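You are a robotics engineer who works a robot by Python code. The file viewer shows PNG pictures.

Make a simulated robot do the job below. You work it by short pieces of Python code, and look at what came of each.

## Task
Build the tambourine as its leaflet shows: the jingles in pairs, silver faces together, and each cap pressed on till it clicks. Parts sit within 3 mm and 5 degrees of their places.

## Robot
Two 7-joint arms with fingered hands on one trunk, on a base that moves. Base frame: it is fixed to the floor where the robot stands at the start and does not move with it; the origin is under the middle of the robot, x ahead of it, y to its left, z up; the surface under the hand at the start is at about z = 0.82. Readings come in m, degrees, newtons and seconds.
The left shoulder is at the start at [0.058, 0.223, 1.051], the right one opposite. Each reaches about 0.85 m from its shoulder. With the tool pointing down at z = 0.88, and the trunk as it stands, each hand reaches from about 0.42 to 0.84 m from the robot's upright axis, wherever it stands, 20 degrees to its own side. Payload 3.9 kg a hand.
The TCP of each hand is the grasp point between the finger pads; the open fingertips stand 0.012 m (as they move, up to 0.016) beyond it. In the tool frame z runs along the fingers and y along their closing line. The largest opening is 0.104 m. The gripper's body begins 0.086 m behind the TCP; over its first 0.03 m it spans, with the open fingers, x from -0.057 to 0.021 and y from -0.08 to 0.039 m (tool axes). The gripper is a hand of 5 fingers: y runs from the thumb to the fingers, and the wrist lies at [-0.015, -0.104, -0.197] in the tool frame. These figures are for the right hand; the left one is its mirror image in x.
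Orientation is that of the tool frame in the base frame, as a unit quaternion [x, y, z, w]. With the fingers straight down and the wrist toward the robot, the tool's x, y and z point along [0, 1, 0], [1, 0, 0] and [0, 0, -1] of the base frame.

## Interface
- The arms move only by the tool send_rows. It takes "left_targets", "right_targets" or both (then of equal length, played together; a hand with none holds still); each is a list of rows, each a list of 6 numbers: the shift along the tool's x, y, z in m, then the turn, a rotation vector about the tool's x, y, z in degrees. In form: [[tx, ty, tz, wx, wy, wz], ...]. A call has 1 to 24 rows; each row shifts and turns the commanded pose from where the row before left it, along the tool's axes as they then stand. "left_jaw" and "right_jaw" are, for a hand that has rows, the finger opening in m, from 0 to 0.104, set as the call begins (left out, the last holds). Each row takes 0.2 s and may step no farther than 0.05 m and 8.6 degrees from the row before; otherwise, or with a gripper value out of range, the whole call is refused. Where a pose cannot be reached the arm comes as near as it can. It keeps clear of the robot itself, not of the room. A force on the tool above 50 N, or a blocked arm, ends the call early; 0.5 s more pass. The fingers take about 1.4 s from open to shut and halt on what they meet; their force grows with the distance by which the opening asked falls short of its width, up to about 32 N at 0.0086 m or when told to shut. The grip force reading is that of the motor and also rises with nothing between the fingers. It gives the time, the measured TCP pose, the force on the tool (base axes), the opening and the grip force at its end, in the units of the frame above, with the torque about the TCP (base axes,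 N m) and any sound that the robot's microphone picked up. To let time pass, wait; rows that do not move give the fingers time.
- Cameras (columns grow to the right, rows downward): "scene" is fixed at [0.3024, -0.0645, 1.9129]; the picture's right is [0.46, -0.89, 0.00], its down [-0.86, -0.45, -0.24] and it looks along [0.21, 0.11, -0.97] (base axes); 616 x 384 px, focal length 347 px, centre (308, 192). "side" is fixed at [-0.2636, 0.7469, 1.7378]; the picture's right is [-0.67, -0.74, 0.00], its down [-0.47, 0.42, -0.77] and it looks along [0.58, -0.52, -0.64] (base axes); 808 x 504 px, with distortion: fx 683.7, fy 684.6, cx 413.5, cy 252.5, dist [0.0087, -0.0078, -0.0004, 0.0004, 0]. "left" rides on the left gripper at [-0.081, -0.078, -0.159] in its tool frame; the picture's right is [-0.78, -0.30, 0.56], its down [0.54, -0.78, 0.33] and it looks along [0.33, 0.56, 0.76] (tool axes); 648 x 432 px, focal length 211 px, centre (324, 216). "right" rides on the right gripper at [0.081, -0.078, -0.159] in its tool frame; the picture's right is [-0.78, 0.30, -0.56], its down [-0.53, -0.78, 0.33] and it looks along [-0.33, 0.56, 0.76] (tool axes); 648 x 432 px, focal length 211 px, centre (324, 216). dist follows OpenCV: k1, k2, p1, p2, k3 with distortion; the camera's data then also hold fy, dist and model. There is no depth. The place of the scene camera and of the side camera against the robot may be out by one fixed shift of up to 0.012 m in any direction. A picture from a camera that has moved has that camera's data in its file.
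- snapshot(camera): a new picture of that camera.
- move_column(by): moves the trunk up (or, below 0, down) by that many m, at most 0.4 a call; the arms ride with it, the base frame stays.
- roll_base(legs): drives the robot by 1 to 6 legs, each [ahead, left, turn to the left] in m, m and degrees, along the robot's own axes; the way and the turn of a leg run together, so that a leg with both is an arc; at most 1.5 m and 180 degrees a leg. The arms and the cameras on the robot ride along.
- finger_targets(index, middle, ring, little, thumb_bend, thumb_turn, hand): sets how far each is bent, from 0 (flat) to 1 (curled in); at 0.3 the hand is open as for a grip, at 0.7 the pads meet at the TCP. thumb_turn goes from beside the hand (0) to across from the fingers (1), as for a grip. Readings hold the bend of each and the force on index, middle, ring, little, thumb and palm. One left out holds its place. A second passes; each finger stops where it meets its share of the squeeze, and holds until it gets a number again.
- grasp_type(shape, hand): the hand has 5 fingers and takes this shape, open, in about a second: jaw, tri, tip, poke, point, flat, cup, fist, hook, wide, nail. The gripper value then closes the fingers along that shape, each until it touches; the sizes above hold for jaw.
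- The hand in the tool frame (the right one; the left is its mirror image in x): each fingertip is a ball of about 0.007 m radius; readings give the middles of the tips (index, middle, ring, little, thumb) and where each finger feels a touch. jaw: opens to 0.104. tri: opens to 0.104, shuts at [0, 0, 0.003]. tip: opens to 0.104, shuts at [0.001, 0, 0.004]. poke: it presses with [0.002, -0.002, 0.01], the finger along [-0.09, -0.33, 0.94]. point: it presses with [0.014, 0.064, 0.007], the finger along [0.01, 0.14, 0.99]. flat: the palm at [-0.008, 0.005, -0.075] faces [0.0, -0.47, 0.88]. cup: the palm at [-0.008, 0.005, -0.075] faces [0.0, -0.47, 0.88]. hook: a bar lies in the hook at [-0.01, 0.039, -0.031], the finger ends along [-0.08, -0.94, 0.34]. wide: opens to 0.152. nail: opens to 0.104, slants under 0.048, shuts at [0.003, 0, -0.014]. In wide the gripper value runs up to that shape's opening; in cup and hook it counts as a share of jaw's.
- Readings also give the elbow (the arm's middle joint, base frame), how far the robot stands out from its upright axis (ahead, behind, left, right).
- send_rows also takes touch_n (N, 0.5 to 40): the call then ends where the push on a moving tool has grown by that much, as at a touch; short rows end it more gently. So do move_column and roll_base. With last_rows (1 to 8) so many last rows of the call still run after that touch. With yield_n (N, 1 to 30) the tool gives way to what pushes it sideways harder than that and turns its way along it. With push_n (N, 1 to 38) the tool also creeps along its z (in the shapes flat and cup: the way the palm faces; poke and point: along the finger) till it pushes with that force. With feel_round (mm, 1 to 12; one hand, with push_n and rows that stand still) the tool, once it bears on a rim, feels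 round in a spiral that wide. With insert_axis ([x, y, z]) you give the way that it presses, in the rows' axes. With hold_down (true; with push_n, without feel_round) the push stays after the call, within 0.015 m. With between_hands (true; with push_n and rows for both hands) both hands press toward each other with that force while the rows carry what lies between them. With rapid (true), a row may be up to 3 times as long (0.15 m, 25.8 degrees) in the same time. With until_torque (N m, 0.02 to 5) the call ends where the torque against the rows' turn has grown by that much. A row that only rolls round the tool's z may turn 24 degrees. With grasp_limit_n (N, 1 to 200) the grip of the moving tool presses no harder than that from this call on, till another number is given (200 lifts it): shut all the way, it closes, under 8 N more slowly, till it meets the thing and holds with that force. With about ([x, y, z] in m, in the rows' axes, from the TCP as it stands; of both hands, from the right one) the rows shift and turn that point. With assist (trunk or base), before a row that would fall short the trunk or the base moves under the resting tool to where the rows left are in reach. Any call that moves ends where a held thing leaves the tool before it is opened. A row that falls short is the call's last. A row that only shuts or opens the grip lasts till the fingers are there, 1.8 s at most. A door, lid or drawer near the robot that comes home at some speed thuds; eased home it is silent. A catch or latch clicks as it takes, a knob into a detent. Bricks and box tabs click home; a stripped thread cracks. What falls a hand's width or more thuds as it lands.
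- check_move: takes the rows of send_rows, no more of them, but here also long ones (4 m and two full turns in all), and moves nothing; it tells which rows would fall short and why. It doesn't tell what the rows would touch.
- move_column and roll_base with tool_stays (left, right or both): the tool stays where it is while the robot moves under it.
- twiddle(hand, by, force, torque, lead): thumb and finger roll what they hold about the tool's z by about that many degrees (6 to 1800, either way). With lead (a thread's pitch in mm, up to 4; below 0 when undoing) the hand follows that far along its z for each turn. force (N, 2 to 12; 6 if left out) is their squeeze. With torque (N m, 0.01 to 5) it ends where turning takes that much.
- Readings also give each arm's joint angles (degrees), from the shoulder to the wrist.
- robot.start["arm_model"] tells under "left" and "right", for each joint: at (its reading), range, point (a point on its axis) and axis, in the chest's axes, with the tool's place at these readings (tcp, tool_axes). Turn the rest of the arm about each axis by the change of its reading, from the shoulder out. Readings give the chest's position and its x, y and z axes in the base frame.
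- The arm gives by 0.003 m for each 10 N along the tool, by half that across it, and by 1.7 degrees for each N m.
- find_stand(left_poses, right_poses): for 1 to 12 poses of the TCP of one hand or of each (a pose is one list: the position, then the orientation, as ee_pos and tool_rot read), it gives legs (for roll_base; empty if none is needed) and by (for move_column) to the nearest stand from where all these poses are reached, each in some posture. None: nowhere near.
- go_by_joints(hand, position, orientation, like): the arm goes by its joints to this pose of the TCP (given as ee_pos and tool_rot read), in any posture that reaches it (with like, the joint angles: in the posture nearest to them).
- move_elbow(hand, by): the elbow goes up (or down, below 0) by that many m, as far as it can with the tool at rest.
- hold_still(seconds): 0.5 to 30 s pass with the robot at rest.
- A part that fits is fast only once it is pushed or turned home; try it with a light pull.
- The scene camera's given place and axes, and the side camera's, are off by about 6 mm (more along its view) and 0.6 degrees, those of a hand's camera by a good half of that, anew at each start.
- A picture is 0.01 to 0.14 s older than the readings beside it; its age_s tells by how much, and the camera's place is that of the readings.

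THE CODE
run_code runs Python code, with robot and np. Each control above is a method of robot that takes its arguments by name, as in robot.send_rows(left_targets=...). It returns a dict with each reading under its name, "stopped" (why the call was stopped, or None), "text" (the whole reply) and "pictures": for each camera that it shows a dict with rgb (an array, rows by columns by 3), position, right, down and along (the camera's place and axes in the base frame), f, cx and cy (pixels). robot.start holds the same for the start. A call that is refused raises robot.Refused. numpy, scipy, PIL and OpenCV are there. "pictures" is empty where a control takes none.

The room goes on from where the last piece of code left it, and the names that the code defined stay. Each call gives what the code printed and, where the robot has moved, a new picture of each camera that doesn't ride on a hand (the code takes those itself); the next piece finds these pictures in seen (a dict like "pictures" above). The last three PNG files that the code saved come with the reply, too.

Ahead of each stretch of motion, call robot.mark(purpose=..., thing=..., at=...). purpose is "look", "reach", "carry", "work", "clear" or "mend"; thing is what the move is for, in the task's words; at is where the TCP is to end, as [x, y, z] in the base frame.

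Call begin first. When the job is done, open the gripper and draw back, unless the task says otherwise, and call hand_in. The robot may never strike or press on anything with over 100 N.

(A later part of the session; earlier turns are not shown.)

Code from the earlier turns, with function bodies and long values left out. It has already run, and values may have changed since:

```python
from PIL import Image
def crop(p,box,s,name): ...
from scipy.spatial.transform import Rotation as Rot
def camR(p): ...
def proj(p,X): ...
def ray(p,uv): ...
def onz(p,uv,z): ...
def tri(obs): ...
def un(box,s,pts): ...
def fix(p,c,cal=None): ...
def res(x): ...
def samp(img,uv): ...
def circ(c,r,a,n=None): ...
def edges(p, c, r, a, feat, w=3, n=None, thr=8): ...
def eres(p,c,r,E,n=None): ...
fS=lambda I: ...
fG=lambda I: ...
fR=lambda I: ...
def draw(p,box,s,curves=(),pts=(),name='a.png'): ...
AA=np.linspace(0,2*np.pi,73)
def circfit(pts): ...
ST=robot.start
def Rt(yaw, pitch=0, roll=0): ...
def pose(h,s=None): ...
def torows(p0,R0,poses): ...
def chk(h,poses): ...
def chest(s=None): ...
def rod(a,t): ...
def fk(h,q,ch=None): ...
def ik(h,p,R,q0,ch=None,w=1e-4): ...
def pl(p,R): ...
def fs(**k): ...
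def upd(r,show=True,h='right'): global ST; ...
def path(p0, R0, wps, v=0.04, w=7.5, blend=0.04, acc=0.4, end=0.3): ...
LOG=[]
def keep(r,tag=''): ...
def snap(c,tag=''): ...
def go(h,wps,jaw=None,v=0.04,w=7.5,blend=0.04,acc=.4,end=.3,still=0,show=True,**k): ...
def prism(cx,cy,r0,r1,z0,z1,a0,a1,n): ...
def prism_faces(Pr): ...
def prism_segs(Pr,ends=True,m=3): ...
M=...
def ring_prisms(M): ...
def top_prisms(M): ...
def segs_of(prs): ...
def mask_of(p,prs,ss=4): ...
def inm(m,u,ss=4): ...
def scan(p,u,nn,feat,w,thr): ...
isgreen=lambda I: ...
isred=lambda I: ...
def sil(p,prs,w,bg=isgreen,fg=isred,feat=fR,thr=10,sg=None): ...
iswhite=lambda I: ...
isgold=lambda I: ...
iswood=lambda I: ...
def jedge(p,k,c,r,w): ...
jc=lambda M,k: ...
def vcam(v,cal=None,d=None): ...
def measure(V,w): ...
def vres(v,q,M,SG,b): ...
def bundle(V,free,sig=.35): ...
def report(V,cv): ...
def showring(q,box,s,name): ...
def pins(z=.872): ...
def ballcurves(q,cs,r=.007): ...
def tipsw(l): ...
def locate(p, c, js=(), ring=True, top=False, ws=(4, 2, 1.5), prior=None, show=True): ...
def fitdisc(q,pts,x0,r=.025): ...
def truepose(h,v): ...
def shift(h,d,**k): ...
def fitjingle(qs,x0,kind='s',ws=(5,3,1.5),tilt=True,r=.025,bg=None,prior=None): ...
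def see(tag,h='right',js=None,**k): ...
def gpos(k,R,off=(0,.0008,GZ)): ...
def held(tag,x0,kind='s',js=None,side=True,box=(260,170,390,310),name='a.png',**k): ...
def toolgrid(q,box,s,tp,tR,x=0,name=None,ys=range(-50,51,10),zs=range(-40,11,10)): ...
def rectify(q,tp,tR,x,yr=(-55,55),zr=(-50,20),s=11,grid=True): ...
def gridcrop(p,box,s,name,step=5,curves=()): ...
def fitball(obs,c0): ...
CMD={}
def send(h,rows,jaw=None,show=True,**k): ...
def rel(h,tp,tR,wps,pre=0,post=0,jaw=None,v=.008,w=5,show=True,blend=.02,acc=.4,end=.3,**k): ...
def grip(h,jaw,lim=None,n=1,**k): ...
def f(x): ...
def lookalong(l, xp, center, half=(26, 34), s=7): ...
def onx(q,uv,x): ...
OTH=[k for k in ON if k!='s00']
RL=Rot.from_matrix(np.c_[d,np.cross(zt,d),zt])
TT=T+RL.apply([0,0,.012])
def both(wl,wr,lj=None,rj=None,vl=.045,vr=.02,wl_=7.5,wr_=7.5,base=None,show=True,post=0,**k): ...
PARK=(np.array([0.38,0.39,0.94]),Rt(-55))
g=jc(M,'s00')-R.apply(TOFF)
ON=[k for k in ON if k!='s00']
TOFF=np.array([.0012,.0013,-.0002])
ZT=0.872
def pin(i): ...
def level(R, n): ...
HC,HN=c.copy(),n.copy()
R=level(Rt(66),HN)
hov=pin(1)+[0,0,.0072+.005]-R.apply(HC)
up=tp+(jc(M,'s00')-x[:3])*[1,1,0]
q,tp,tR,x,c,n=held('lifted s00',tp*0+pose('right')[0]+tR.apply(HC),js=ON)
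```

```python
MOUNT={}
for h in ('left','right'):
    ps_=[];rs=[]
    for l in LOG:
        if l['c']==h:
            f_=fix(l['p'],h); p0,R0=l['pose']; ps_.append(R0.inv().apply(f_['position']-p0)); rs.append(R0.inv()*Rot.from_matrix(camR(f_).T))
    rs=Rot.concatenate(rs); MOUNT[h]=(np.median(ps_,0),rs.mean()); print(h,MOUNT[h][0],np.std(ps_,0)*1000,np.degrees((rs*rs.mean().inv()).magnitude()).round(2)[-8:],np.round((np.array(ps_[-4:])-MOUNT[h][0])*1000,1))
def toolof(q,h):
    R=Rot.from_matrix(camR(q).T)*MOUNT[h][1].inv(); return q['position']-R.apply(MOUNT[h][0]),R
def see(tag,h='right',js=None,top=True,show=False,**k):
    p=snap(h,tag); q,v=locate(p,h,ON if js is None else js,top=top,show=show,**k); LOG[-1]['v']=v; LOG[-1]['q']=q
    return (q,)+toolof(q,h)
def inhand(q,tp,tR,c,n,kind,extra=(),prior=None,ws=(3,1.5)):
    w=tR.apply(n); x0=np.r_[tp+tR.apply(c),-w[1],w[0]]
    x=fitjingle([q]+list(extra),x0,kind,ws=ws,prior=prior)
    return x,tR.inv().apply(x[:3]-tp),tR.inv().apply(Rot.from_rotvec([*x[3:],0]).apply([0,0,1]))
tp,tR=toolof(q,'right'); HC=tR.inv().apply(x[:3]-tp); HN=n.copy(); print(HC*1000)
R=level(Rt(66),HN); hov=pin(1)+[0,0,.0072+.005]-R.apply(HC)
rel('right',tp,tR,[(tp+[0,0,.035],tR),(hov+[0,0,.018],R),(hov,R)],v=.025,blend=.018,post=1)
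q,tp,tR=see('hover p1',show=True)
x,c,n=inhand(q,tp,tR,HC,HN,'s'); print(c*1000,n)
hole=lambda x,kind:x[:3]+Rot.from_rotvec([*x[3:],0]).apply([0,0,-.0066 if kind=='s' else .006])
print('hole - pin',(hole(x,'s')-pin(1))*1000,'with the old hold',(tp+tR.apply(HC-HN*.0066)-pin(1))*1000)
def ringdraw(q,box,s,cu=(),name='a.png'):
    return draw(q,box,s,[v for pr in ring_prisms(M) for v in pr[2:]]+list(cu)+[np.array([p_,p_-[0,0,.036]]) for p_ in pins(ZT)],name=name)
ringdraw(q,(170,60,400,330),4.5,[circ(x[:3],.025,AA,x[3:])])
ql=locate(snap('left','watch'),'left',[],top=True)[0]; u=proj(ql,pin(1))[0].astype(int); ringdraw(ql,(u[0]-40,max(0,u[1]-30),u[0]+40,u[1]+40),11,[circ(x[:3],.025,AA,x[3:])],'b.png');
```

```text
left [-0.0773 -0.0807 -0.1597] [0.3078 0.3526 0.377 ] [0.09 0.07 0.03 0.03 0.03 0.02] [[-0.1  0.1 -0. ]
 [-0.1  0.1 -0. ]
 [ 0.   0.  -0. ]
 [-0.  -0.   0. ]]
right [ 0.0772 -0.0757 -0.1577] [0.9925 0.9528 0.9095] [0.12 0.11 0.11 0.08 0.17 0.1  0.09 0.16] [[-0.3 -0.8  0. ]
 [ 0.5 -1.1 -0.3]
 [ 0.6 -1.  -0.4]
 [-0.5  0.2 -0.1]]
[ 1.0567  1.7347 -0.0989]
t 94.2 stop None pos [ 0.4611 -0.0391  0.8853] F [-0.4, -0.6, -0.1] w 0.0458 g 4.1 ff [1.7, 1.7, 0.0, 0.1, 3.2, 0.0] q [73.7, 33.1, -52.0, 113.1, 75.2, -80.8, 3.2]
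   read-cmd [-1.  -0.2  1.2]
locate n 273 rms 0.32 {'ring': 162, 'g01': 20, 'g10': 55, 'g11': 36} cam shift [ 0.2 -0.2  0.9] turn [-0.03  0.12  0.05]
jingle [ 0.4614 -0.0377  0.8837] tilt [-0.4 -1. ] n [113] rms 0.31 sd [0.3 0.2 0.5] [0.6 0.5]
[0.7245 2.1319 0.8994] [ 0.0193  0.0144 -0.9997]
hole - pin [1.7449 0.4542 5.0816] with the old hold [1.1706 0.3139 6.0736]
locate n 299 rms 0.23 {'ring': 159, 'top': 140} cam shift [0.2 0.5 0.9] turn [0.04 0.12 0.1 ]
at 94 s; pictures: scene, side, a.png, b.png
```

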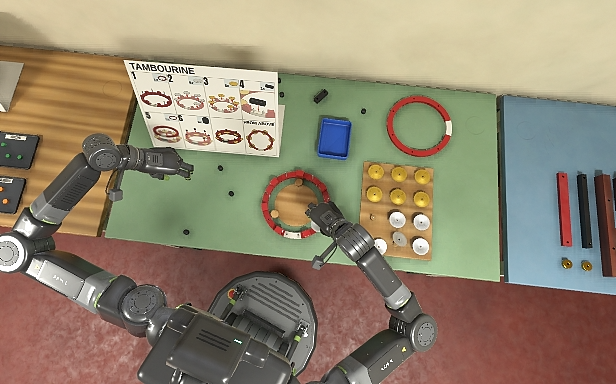

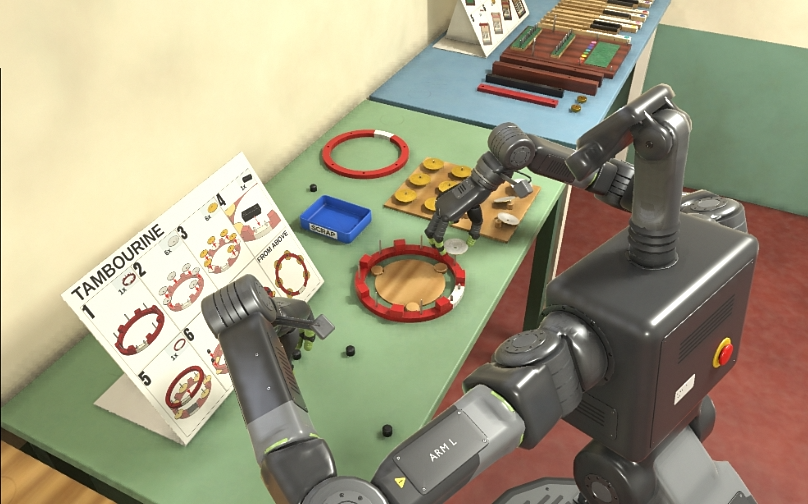

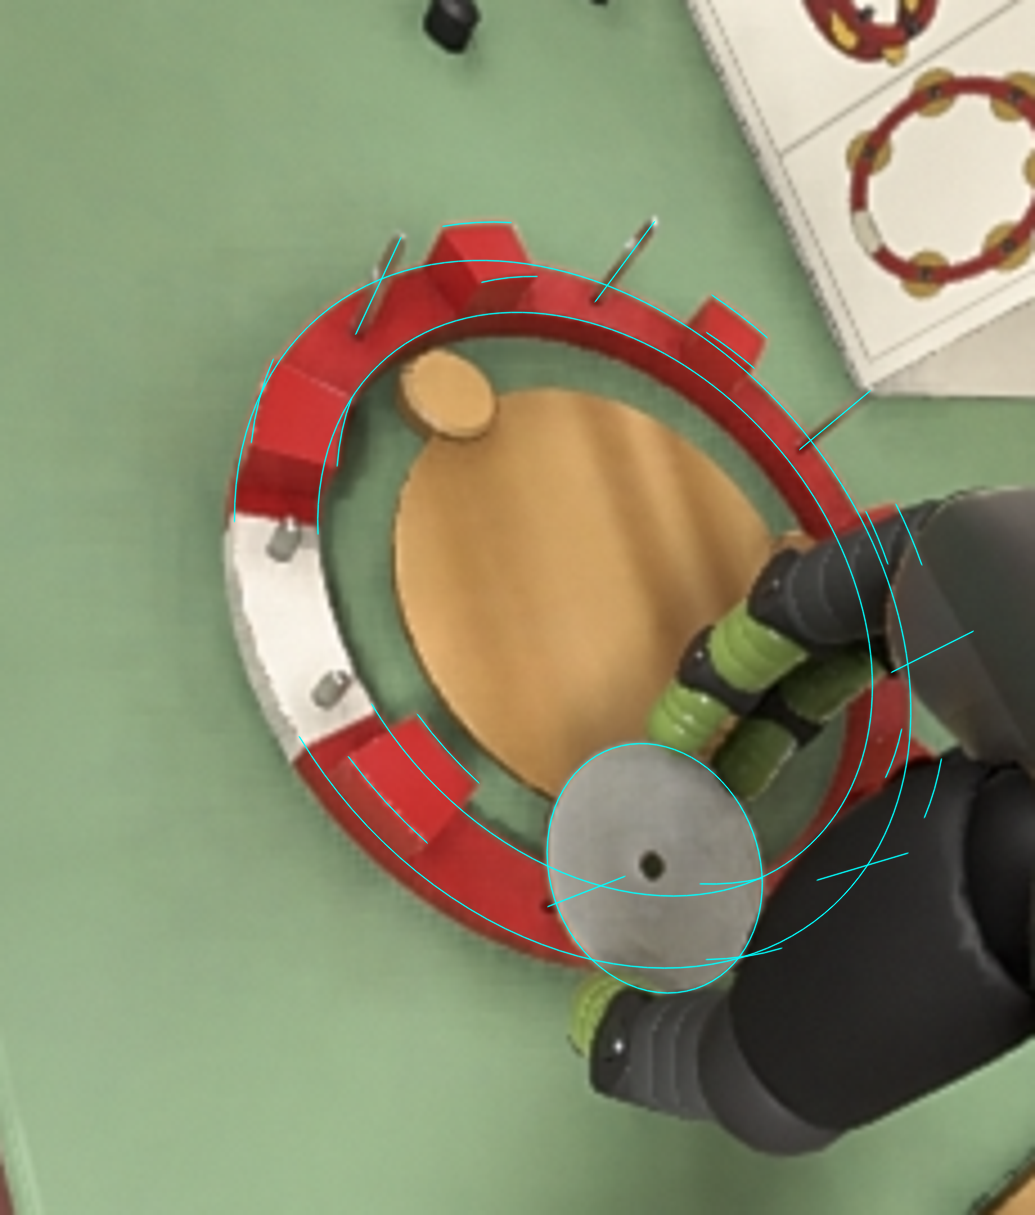

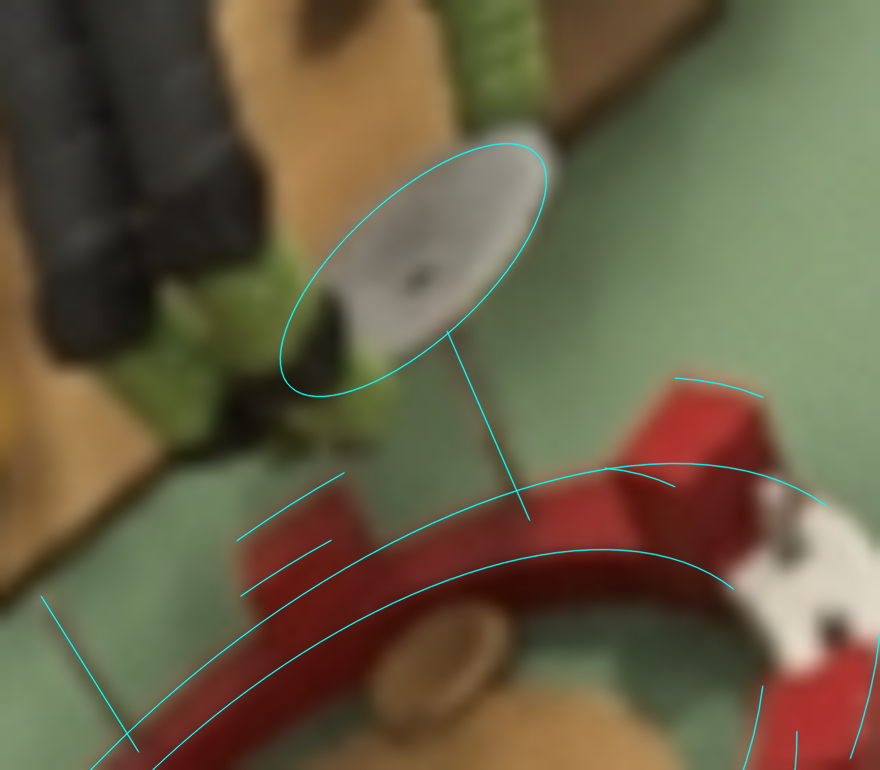

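```python
q,tp,tR=see('hov1b'); ql,_,_=see('hov1bl','left',top=False)
qs_=fix(robot.snapshot(camera='side')['pictures']['side'],'side')
x1=fitjingle([q,ql],x,'s'); print(hole(x1,'s')-pin(1))
x2=fitjingle([q,qs_],x,'s'); print(hole(x2,'s')-pin(1))
x3=fitjingle([q,ql,qs_],x,'s'); print(hole(x3,'s')-pin(1))
print(tp,pose('right')[0],CMD['right'][0])
Image.fromarray(q['rgb']).resize((1296,864),Image.BICUBIC).save('b.png')
ringdraw(q,(240,150,420,330),6,[circ(x3[:3],.025,AA,x3[3:])],name='a.png')
u=proj(ql,x3[:3])[0].astype(int); ringdraw(ql,(u[0]-45,u[1]-35,u[0]+45,u[1]+35),10,[circ(x3[:3],.025,AA,x3[3:])],name='c.png');
```

```text
jingle [ 0.4607 -0.038   0.8848] tilt [-0.2 -0.2] n [111, 80] rms 0.32 sd [0.1 0.1 0.1] [0.3 0.3]
[0.0009 0.0002 0.0062]
jingle [ 0.4606 -0.0381  0.885 ] tilt [0.8 0.4] n [110, 117] rms 0.29 sd [0.1 0.1 0.2] [0.4 0.3]
[0.0008 0.0002 0.0064]
jingle [ 0.4606 -0.0381  0.8849] tilt [0.4 0.1] n [111, 79, 117] rms 0.32 sd [0.1 0.1 0.1] [0.3 0.3]
[0.0008 0.0002 0.0063]
[ 0.4612 -0.0399  0.8846] [ 0.4611 -0.0391  0.8853] [ 0.4621 -0.0389  0.8841]
at 94 s; pictures: b.png, a.png, c.png
```

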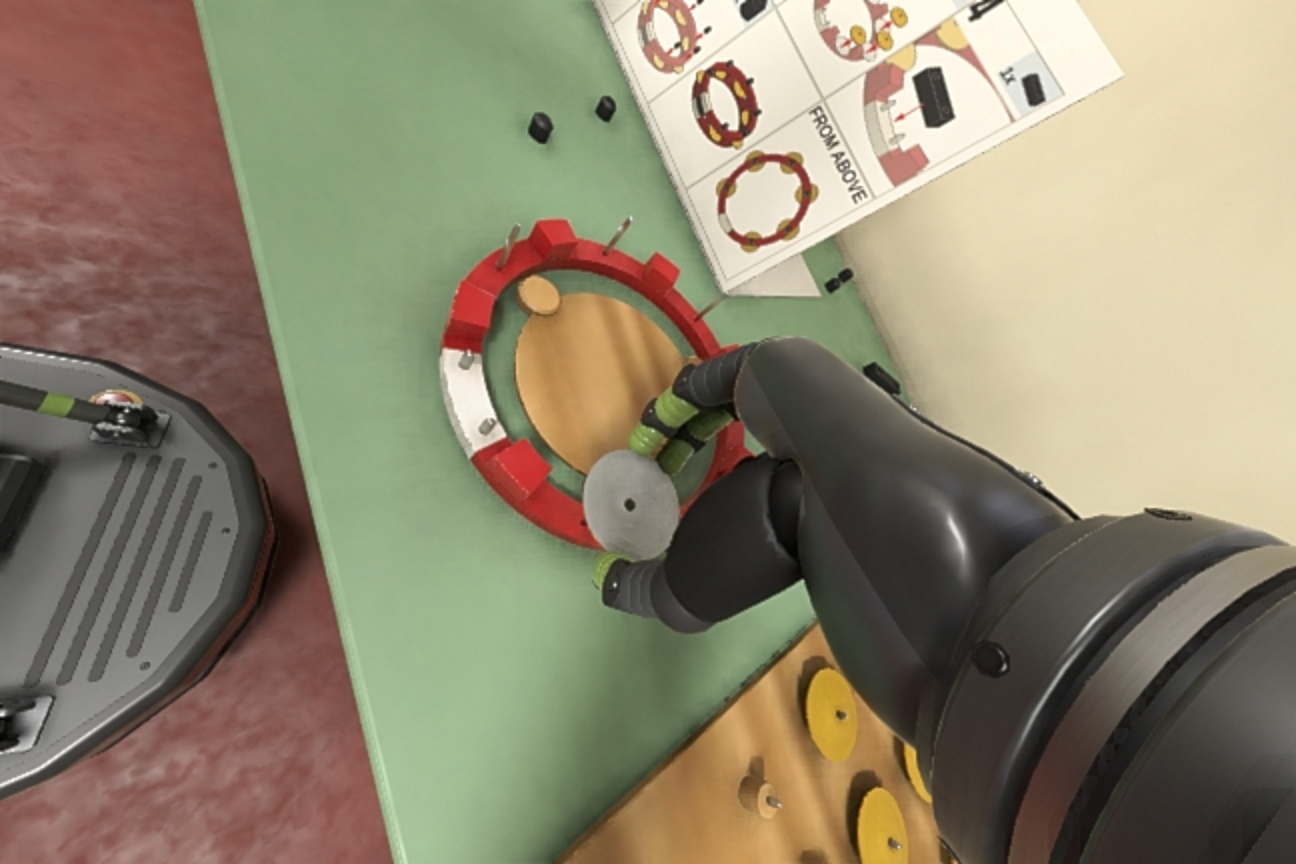

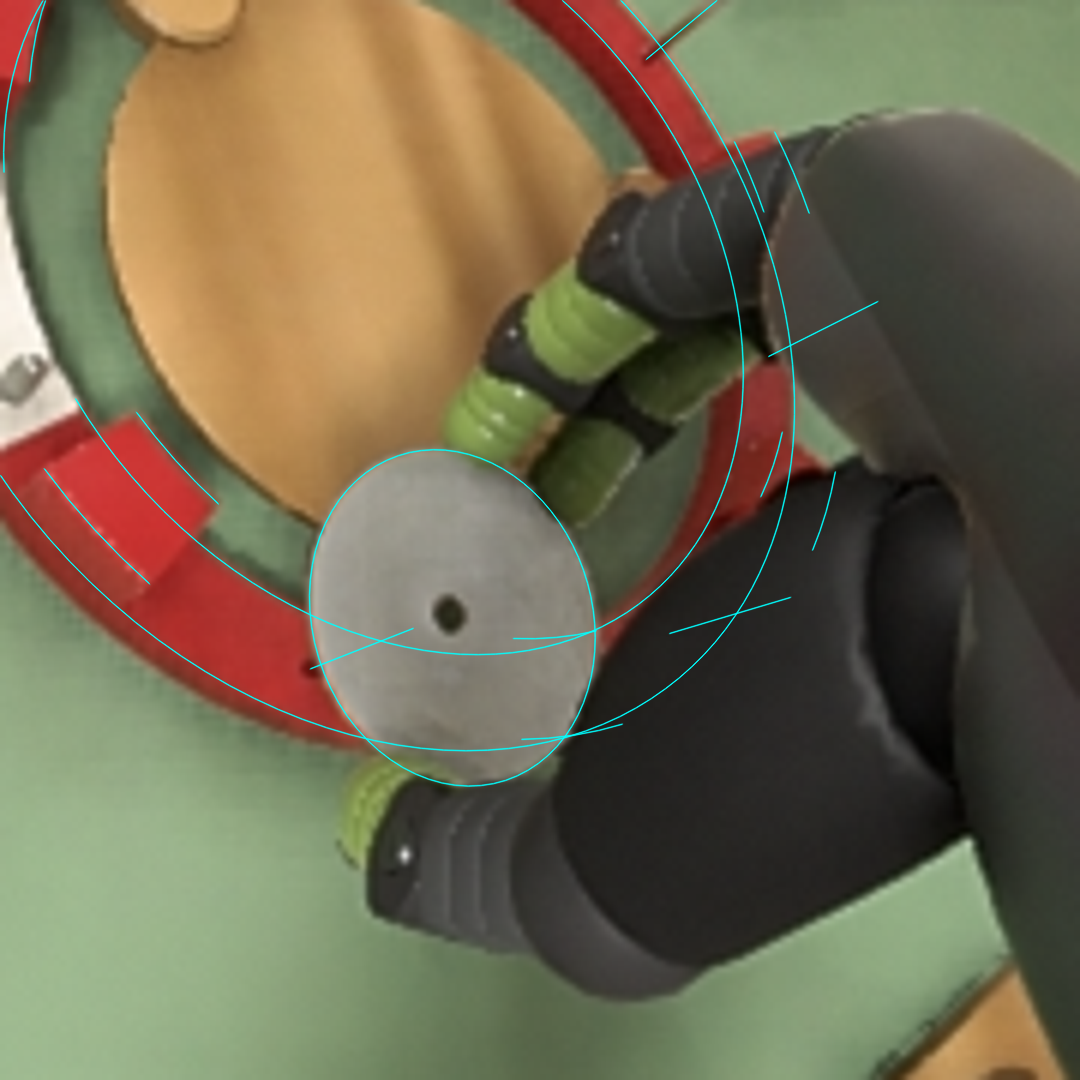

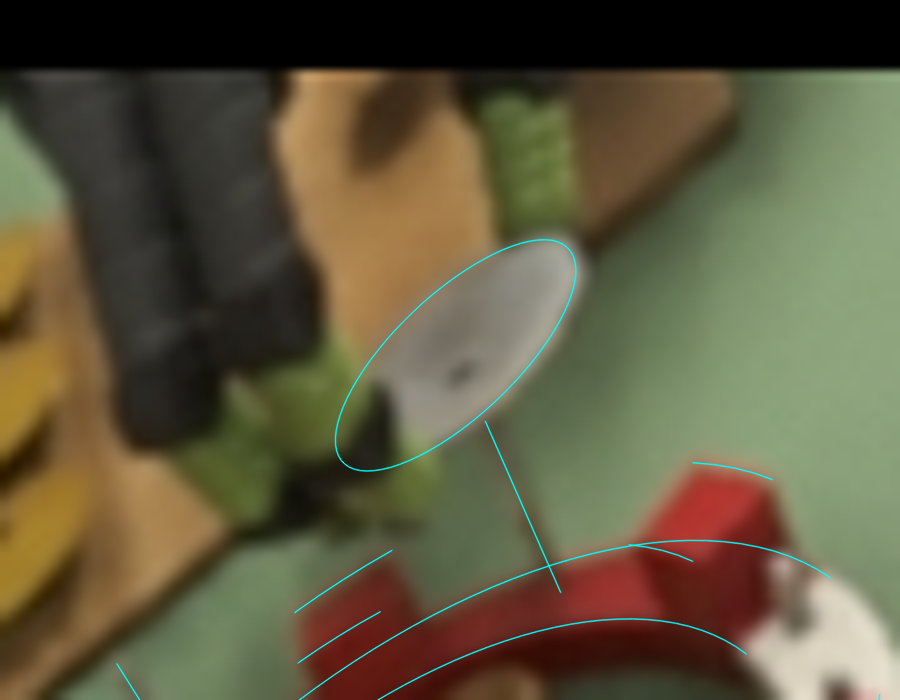

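```python
x=x3; HC=tR.inv().apply(x[:3]-tp); HN=tR.inv().apply(Rot.from_rotvec([*x[3:],0]).apply([0,0,1]))
e=hole(x,'s')-pin(1); tg=tp-e+[0,0,.0012]
robot.mark(purpose='carry',thing='silver-up jingle onto pin 1',at=[float(v) for v in tg-[0,0,.03]])
rel('right',tp,tR,[(tg,tR)],v=.003)
def look3(tag,c,n,kind,i,left=True,side=True,show=True):
    q,tp,tR=see(tag); ex=[]
    if left: ex.append(see(tag+'l','left',top=False)[0])
    if side: ex.append(fix(robot.snapshot(camera='side')['pictures']['side'],'side'))
    x,c2,n2=inhand(q,tp,tR,c,n,kind,ex)
    e=hole(x,kind)-pin(i); print('hole-pin',np.round(e*1000,1),'in tool',np.round(c2*1000,1),'rigid',np.round((hole(np.r_[tp+tR.apply(c),x[3:]],kind)-pin(i))*1000,1))
    if show:
        u=proj(q,x[:3])[0].astype(int); draw(q,(u[0]-45,u[1]-45,u[0]+45,u[1]+45),10,[circ(x[:3],.025,AA,x[3:]),circ(hole(x,kind),.00275,AA,x[3:])],[pin(i)],name='a.png')
        crop(q,(u[0]-30,u[1]-30,u[0]+30,u[1]+30),14,'b.png')
    return q,tp,tR,x,e,ex
q,tp,tR,x,e,ex=look3('p1a',HC,HN,'s',1)
```

```text
t 95.4 stop None pos [ 0.4604 -0.0407  0.8797] F [-1.0, -0.3, -0.7] w 0.0458 g 4.3 ff [1.7, 1.6, 0.0, 0.0, 3.2, 0.0] q [73.1, 33.5, -52.1, 113.4, 74.9, -80.4, 3.0]
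   read-cmd [-0.9 -1.6  0.7]
jingle [ 0.4603 -0.0394  0.8802] tilt [ 0.2 -0.1] n [112, 72, 117] rms 0.3 sd [0.1 0.1 0.1] [0.3 0.2]
hole-pin [ 0.5 -1.2  1.6] in tool [1.2 1.7 0. ] rigid [ 0.3 -1.3  1.9]
at 95 s; pictures: scene, side, a.png, b.png
```

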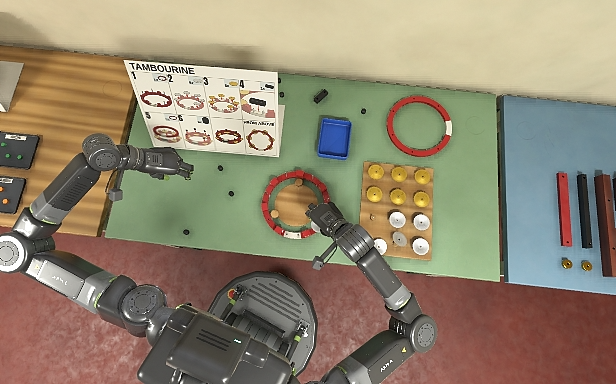

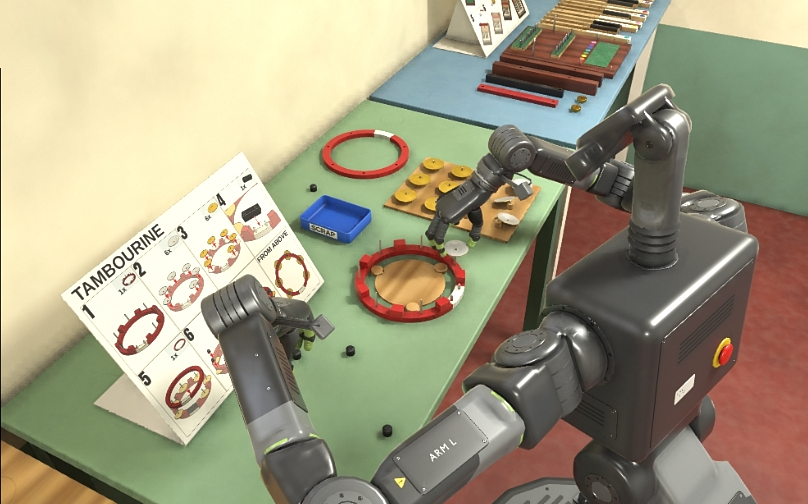

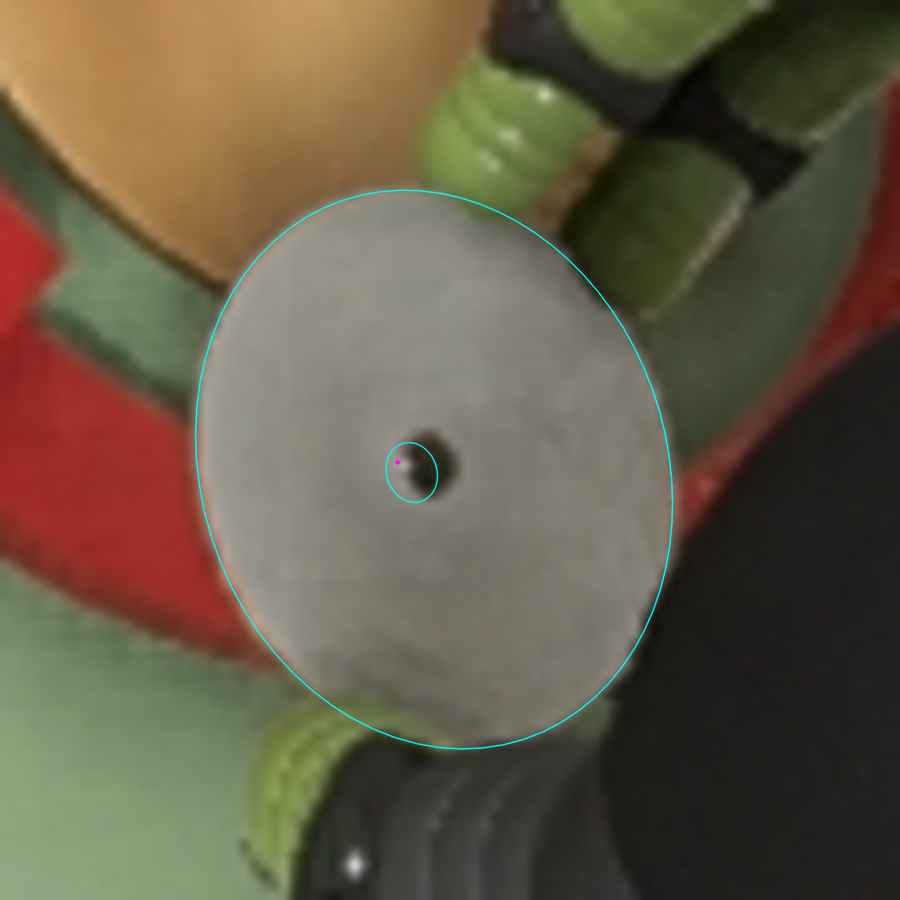

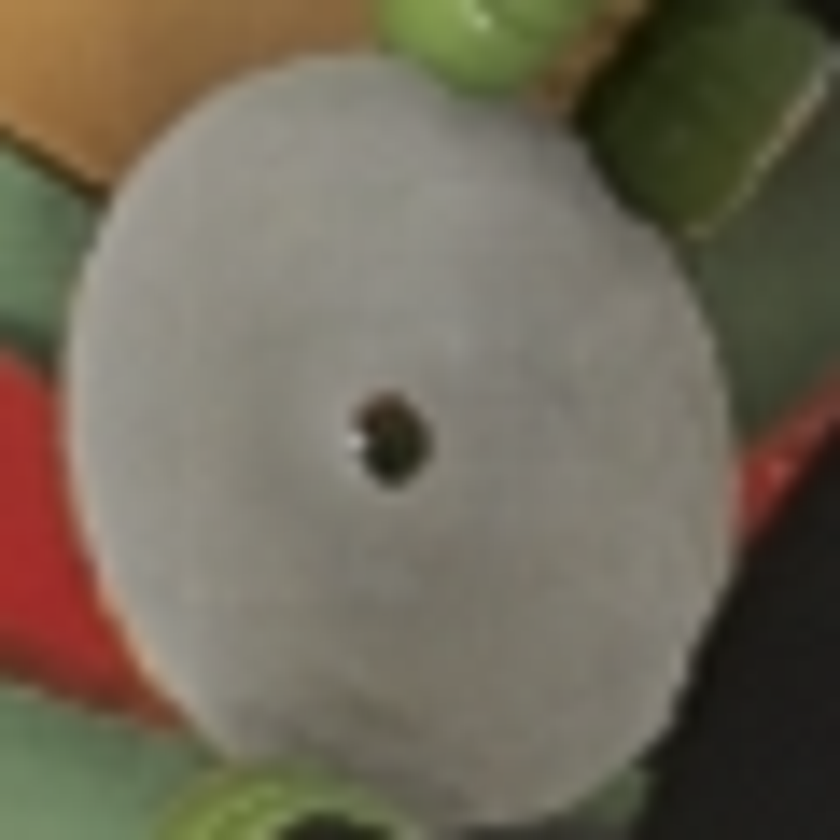

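```python
u=proj(q,x[:3])[0].astype(int); hu=np.array([u[0]-45+42.8,u[1]-45+46.7]); gu=np.array([u[0]-45+40.3,u[1]-45+46.3])
for d in (.003,.004,.005): print(d,proj(q,x[:3]-[0,0,d])[0]-hu)
print(onz(q,gu,ZT)-pin(1))
tg=tp+[-.0004,.0011,-.003]
rel('right',tp,tR,[(tg,tR)],v=.002)
q,tp,tR,x,e,ex=look3('p1b',HC,HN,'s',1)
```

```text
0.003 [ 0.4672 -0.2644]
0.004 [-0.1159 -0.0347]
0.005 [-0.6944  0.1932]
[ 0.0006 -0.      0.    ]
t 96.4 stop None pos [ 0.4604 -0.0385  0.8761] F [-0.1, -0.1, -0.2] w 0.0458 g 3.7 ff [1.7, 1.6, 0.1, 0.0, 3.2, 0.0] q [72.7, 33.3, -52.4, 113.5, 74.3, -80.1, 3.0]
   read-cmd [-0.6 -0.5  0.1]
jingle [ 0.4598 -0.0377  0.8768] tilt [0.4 0. ] n [112, 79, 112] rms 0.29 sd [0.1 0.1 0.1] [0.3 0.2]
hole-pin [-0.   0.5 -1.8] in tool [ 1.2  1.6 -0.2] rigid [-0.1  0.4 -1.6]
at 96 s; pictures: scene, side, a.png, b.png
```

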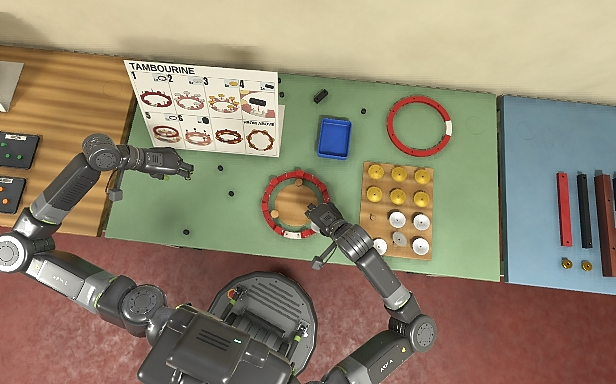

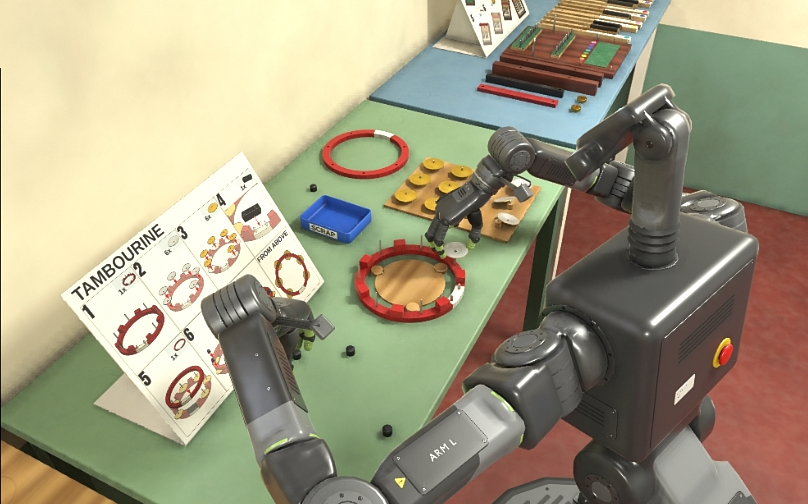

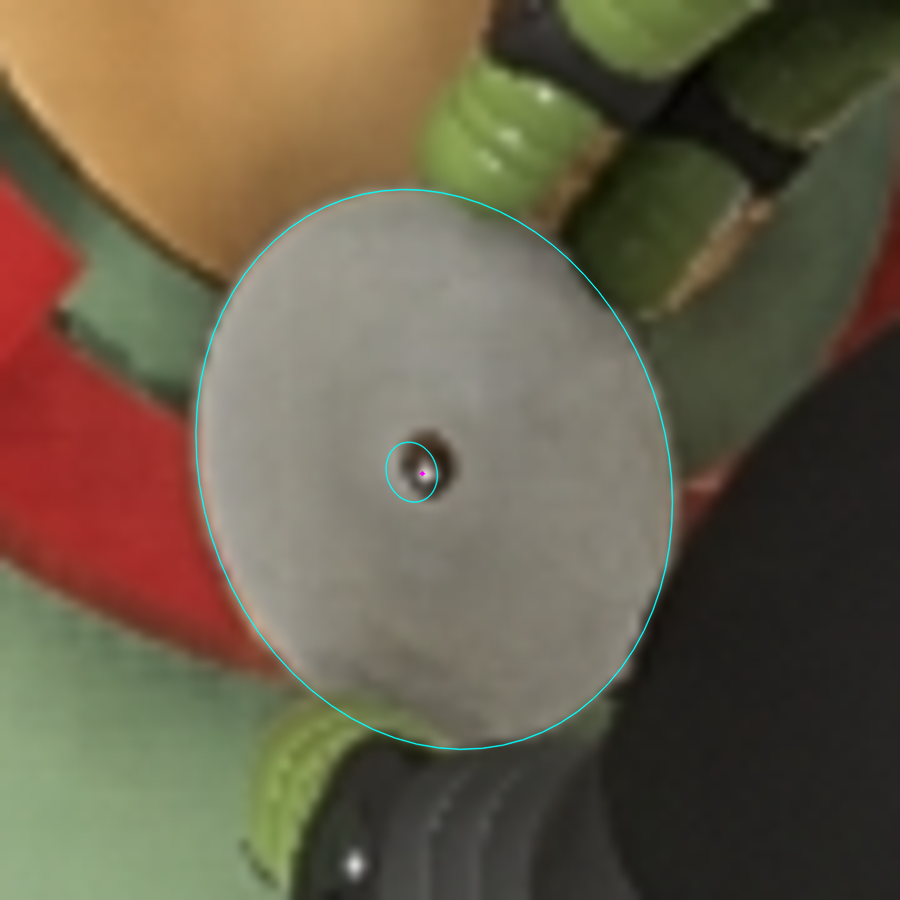

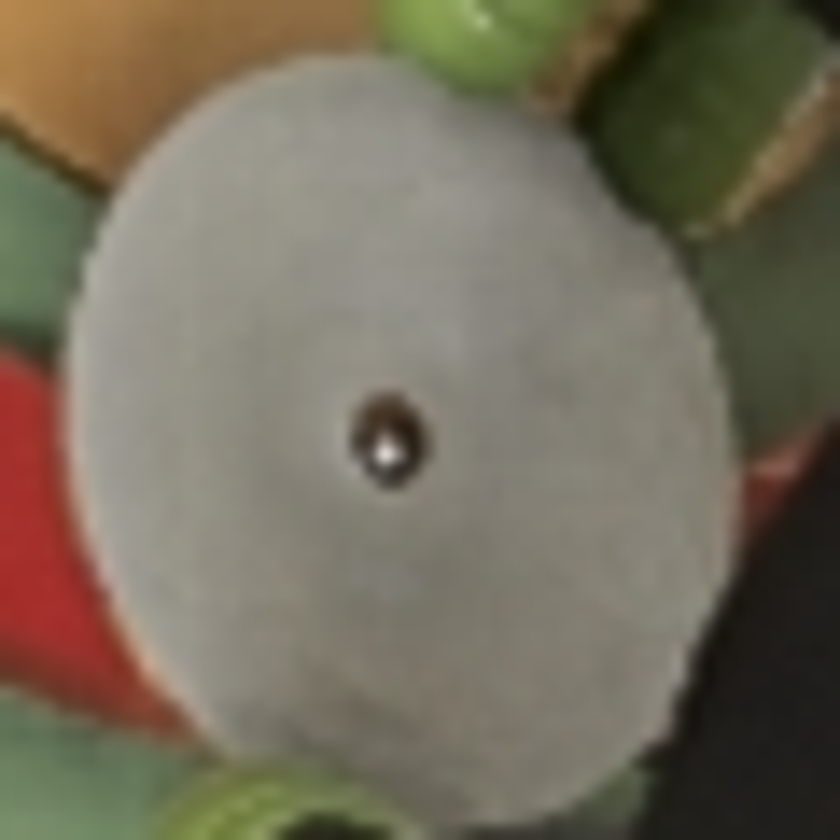

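```python
hole=lambda x,kind:x[:3]+Rot.from_rotvec([*x[3:],0]).apply([0,0,-.004 if kind=='s' else .004])
ql=ex[0]; qs_=ex[1]
gridcrop(qs_,(350,235,470,325),9,'a.png',10)
gridcrop(q,(220,100,380,280),6,'b.png',10)
u=proj(ql,[M['cx'],M['cy'],.83])[0].astype(int); gridcrop(ql,(u[0]-70,max(0,u[1]-60),u[0]+70,u[1]+60),7,'c.png',10)
```

```text
at 96 s; pictures: a.png, b.png, c.png
```

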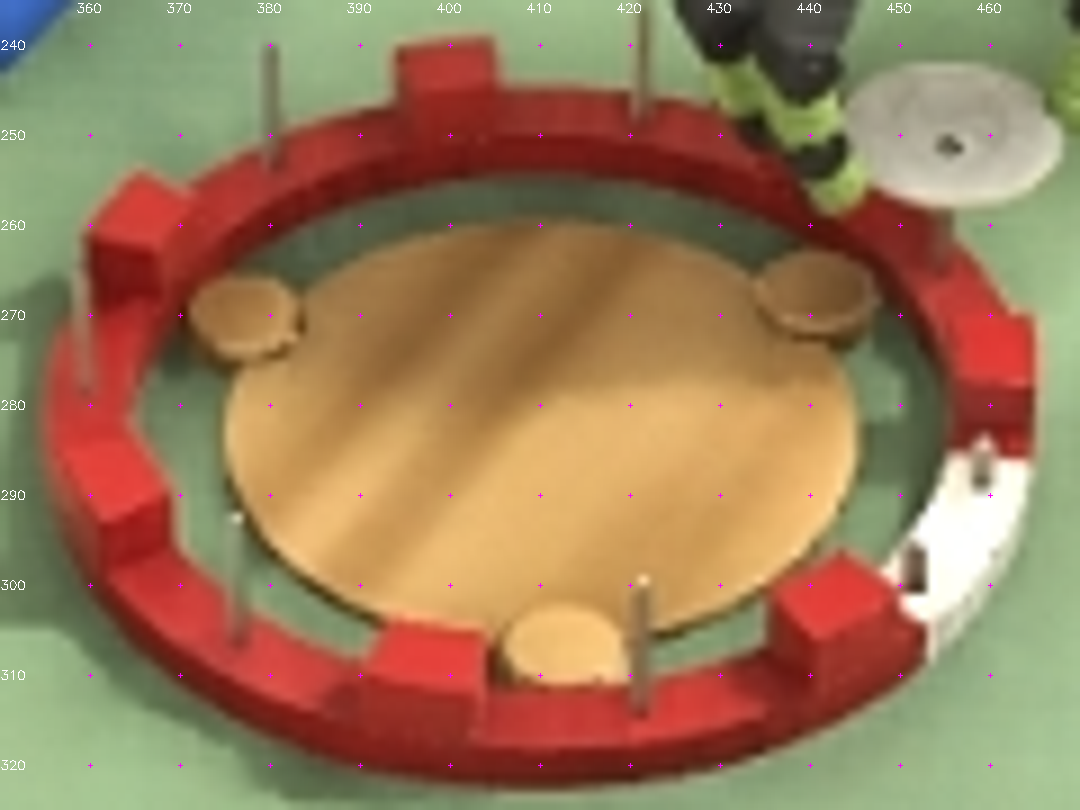

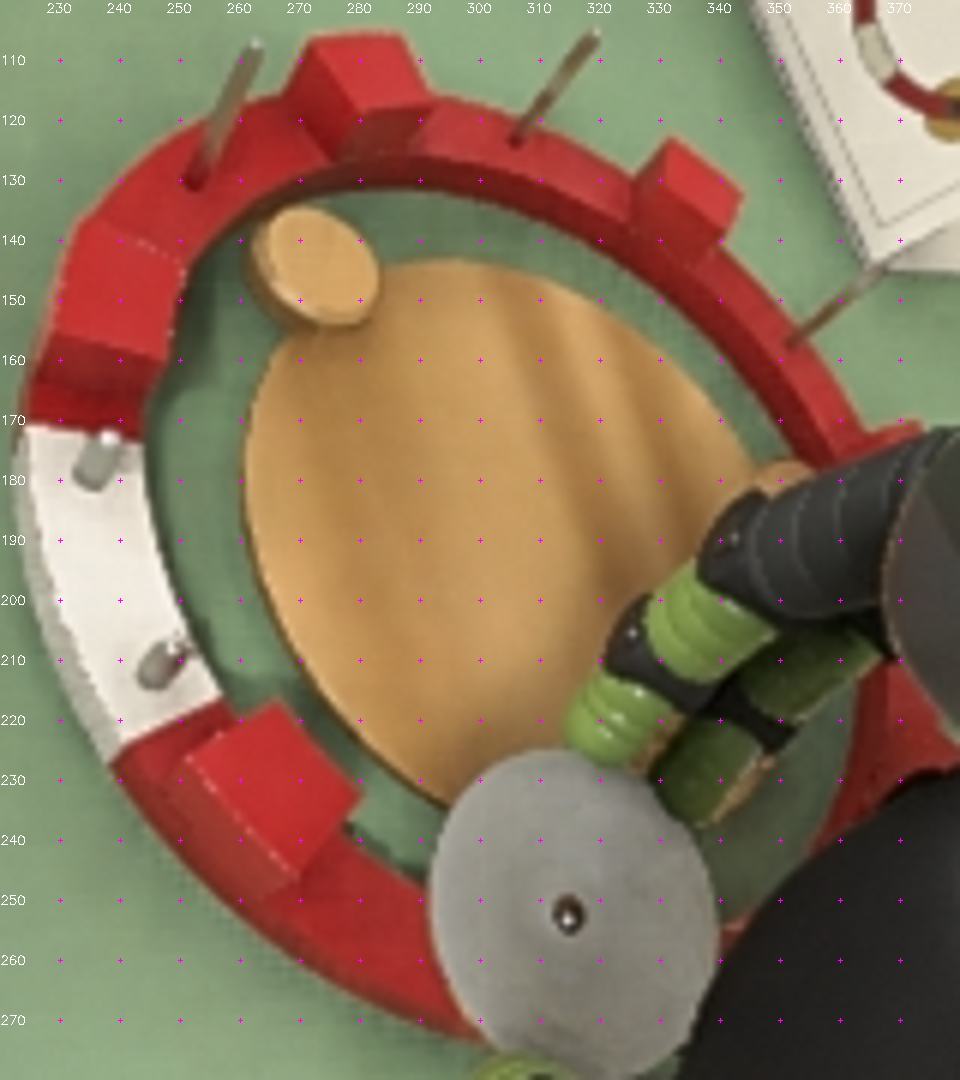

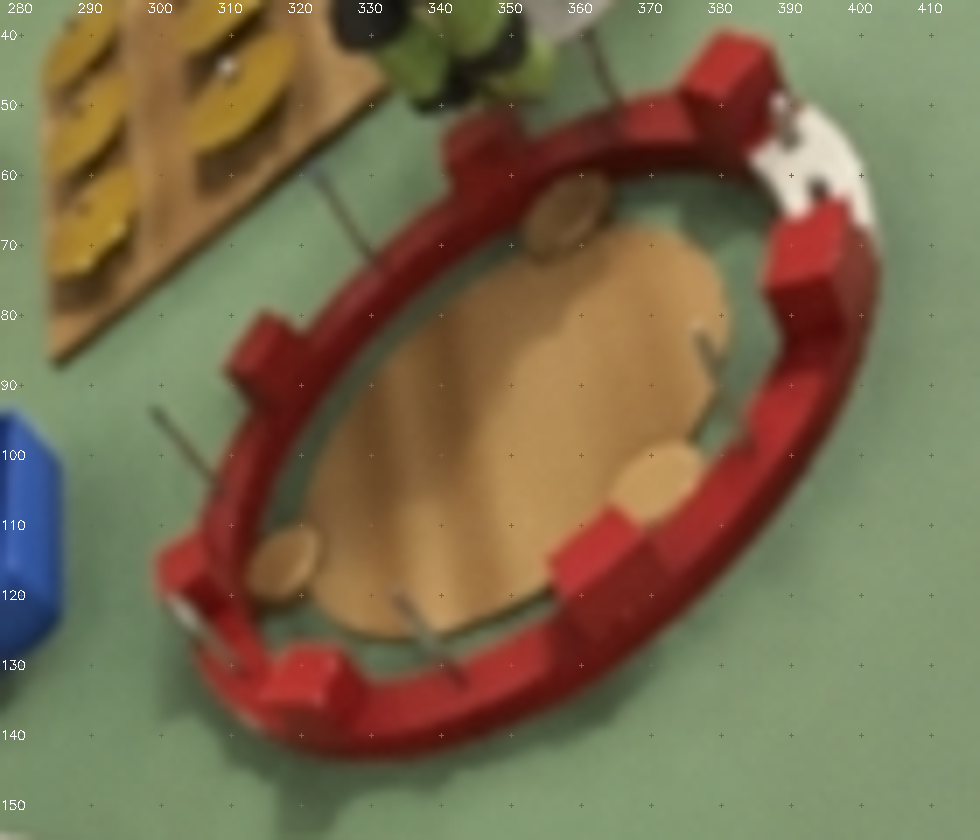

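```python
print(tri([(qs_,(413,307)),(q,(272.5,144.3)),(ql,(371,103.5))]),tri([(qs_,(440.5,267.5)),(ql,(358,65))]))
print(np.array(ST['right_fingertips'])*1000)
tg=tp+[0,-.0003,.8455-x[2]]
robot.mark(purpose='carry',thing='silver-up jingle down pin 1',at=[float(v) for v in tg])
rel('right',tp,tR,[(tg,tR)],v=.006)
q,tp,tR,x,e,ex=look3('p1c',HC,HN,'s',1,left=False,side=False)
```

```text
(array([0.4299, 0.1027, 0.8321]), array([ 0.4164, -0.036 ,  0.1379, -0.083 , -0.0218,  0.2497])) (array([ 0.4747, -0.0127,  0.835 ]), array([ 0.0517,  0.0966, -0.1084, -0.03  ]))
[[  7.9  29.    4.3]
 [ -9.6  28.9   4.1]
 [-24.6  -5.6 -62.3]
 [-36.5  -5.4 -68.1]
 [  0.3 -31.6   3.2]]
t 98.4 stop None pos [ 0.4584 -0.039   0.8447] F [-0.1, -0.9, 0.0] w 0.0455 g 3.8 ff [1.7, 1.7, 0.0, 0.0, 3.2, 0.0] q [69.0, 34.1, -53.9, 113.8, 71.3, -77.1, 1.6]
   read-cmd [-2.8 -0.6  0. ]
jingle [ 0.4594 -0.0374  0.8447] tilt [-1.3 -1.8] n [114] rms 0.31 sd [0.3 0.2 0.5] [0.6 0.5]
hole-pin [ -0.3   0.7 -31.3] in tool [0.8 1.9 0.6] rigid [ -0.9   0.5 -30.4]
at 98 s; pictures: scene, side, a.png, b.png
```

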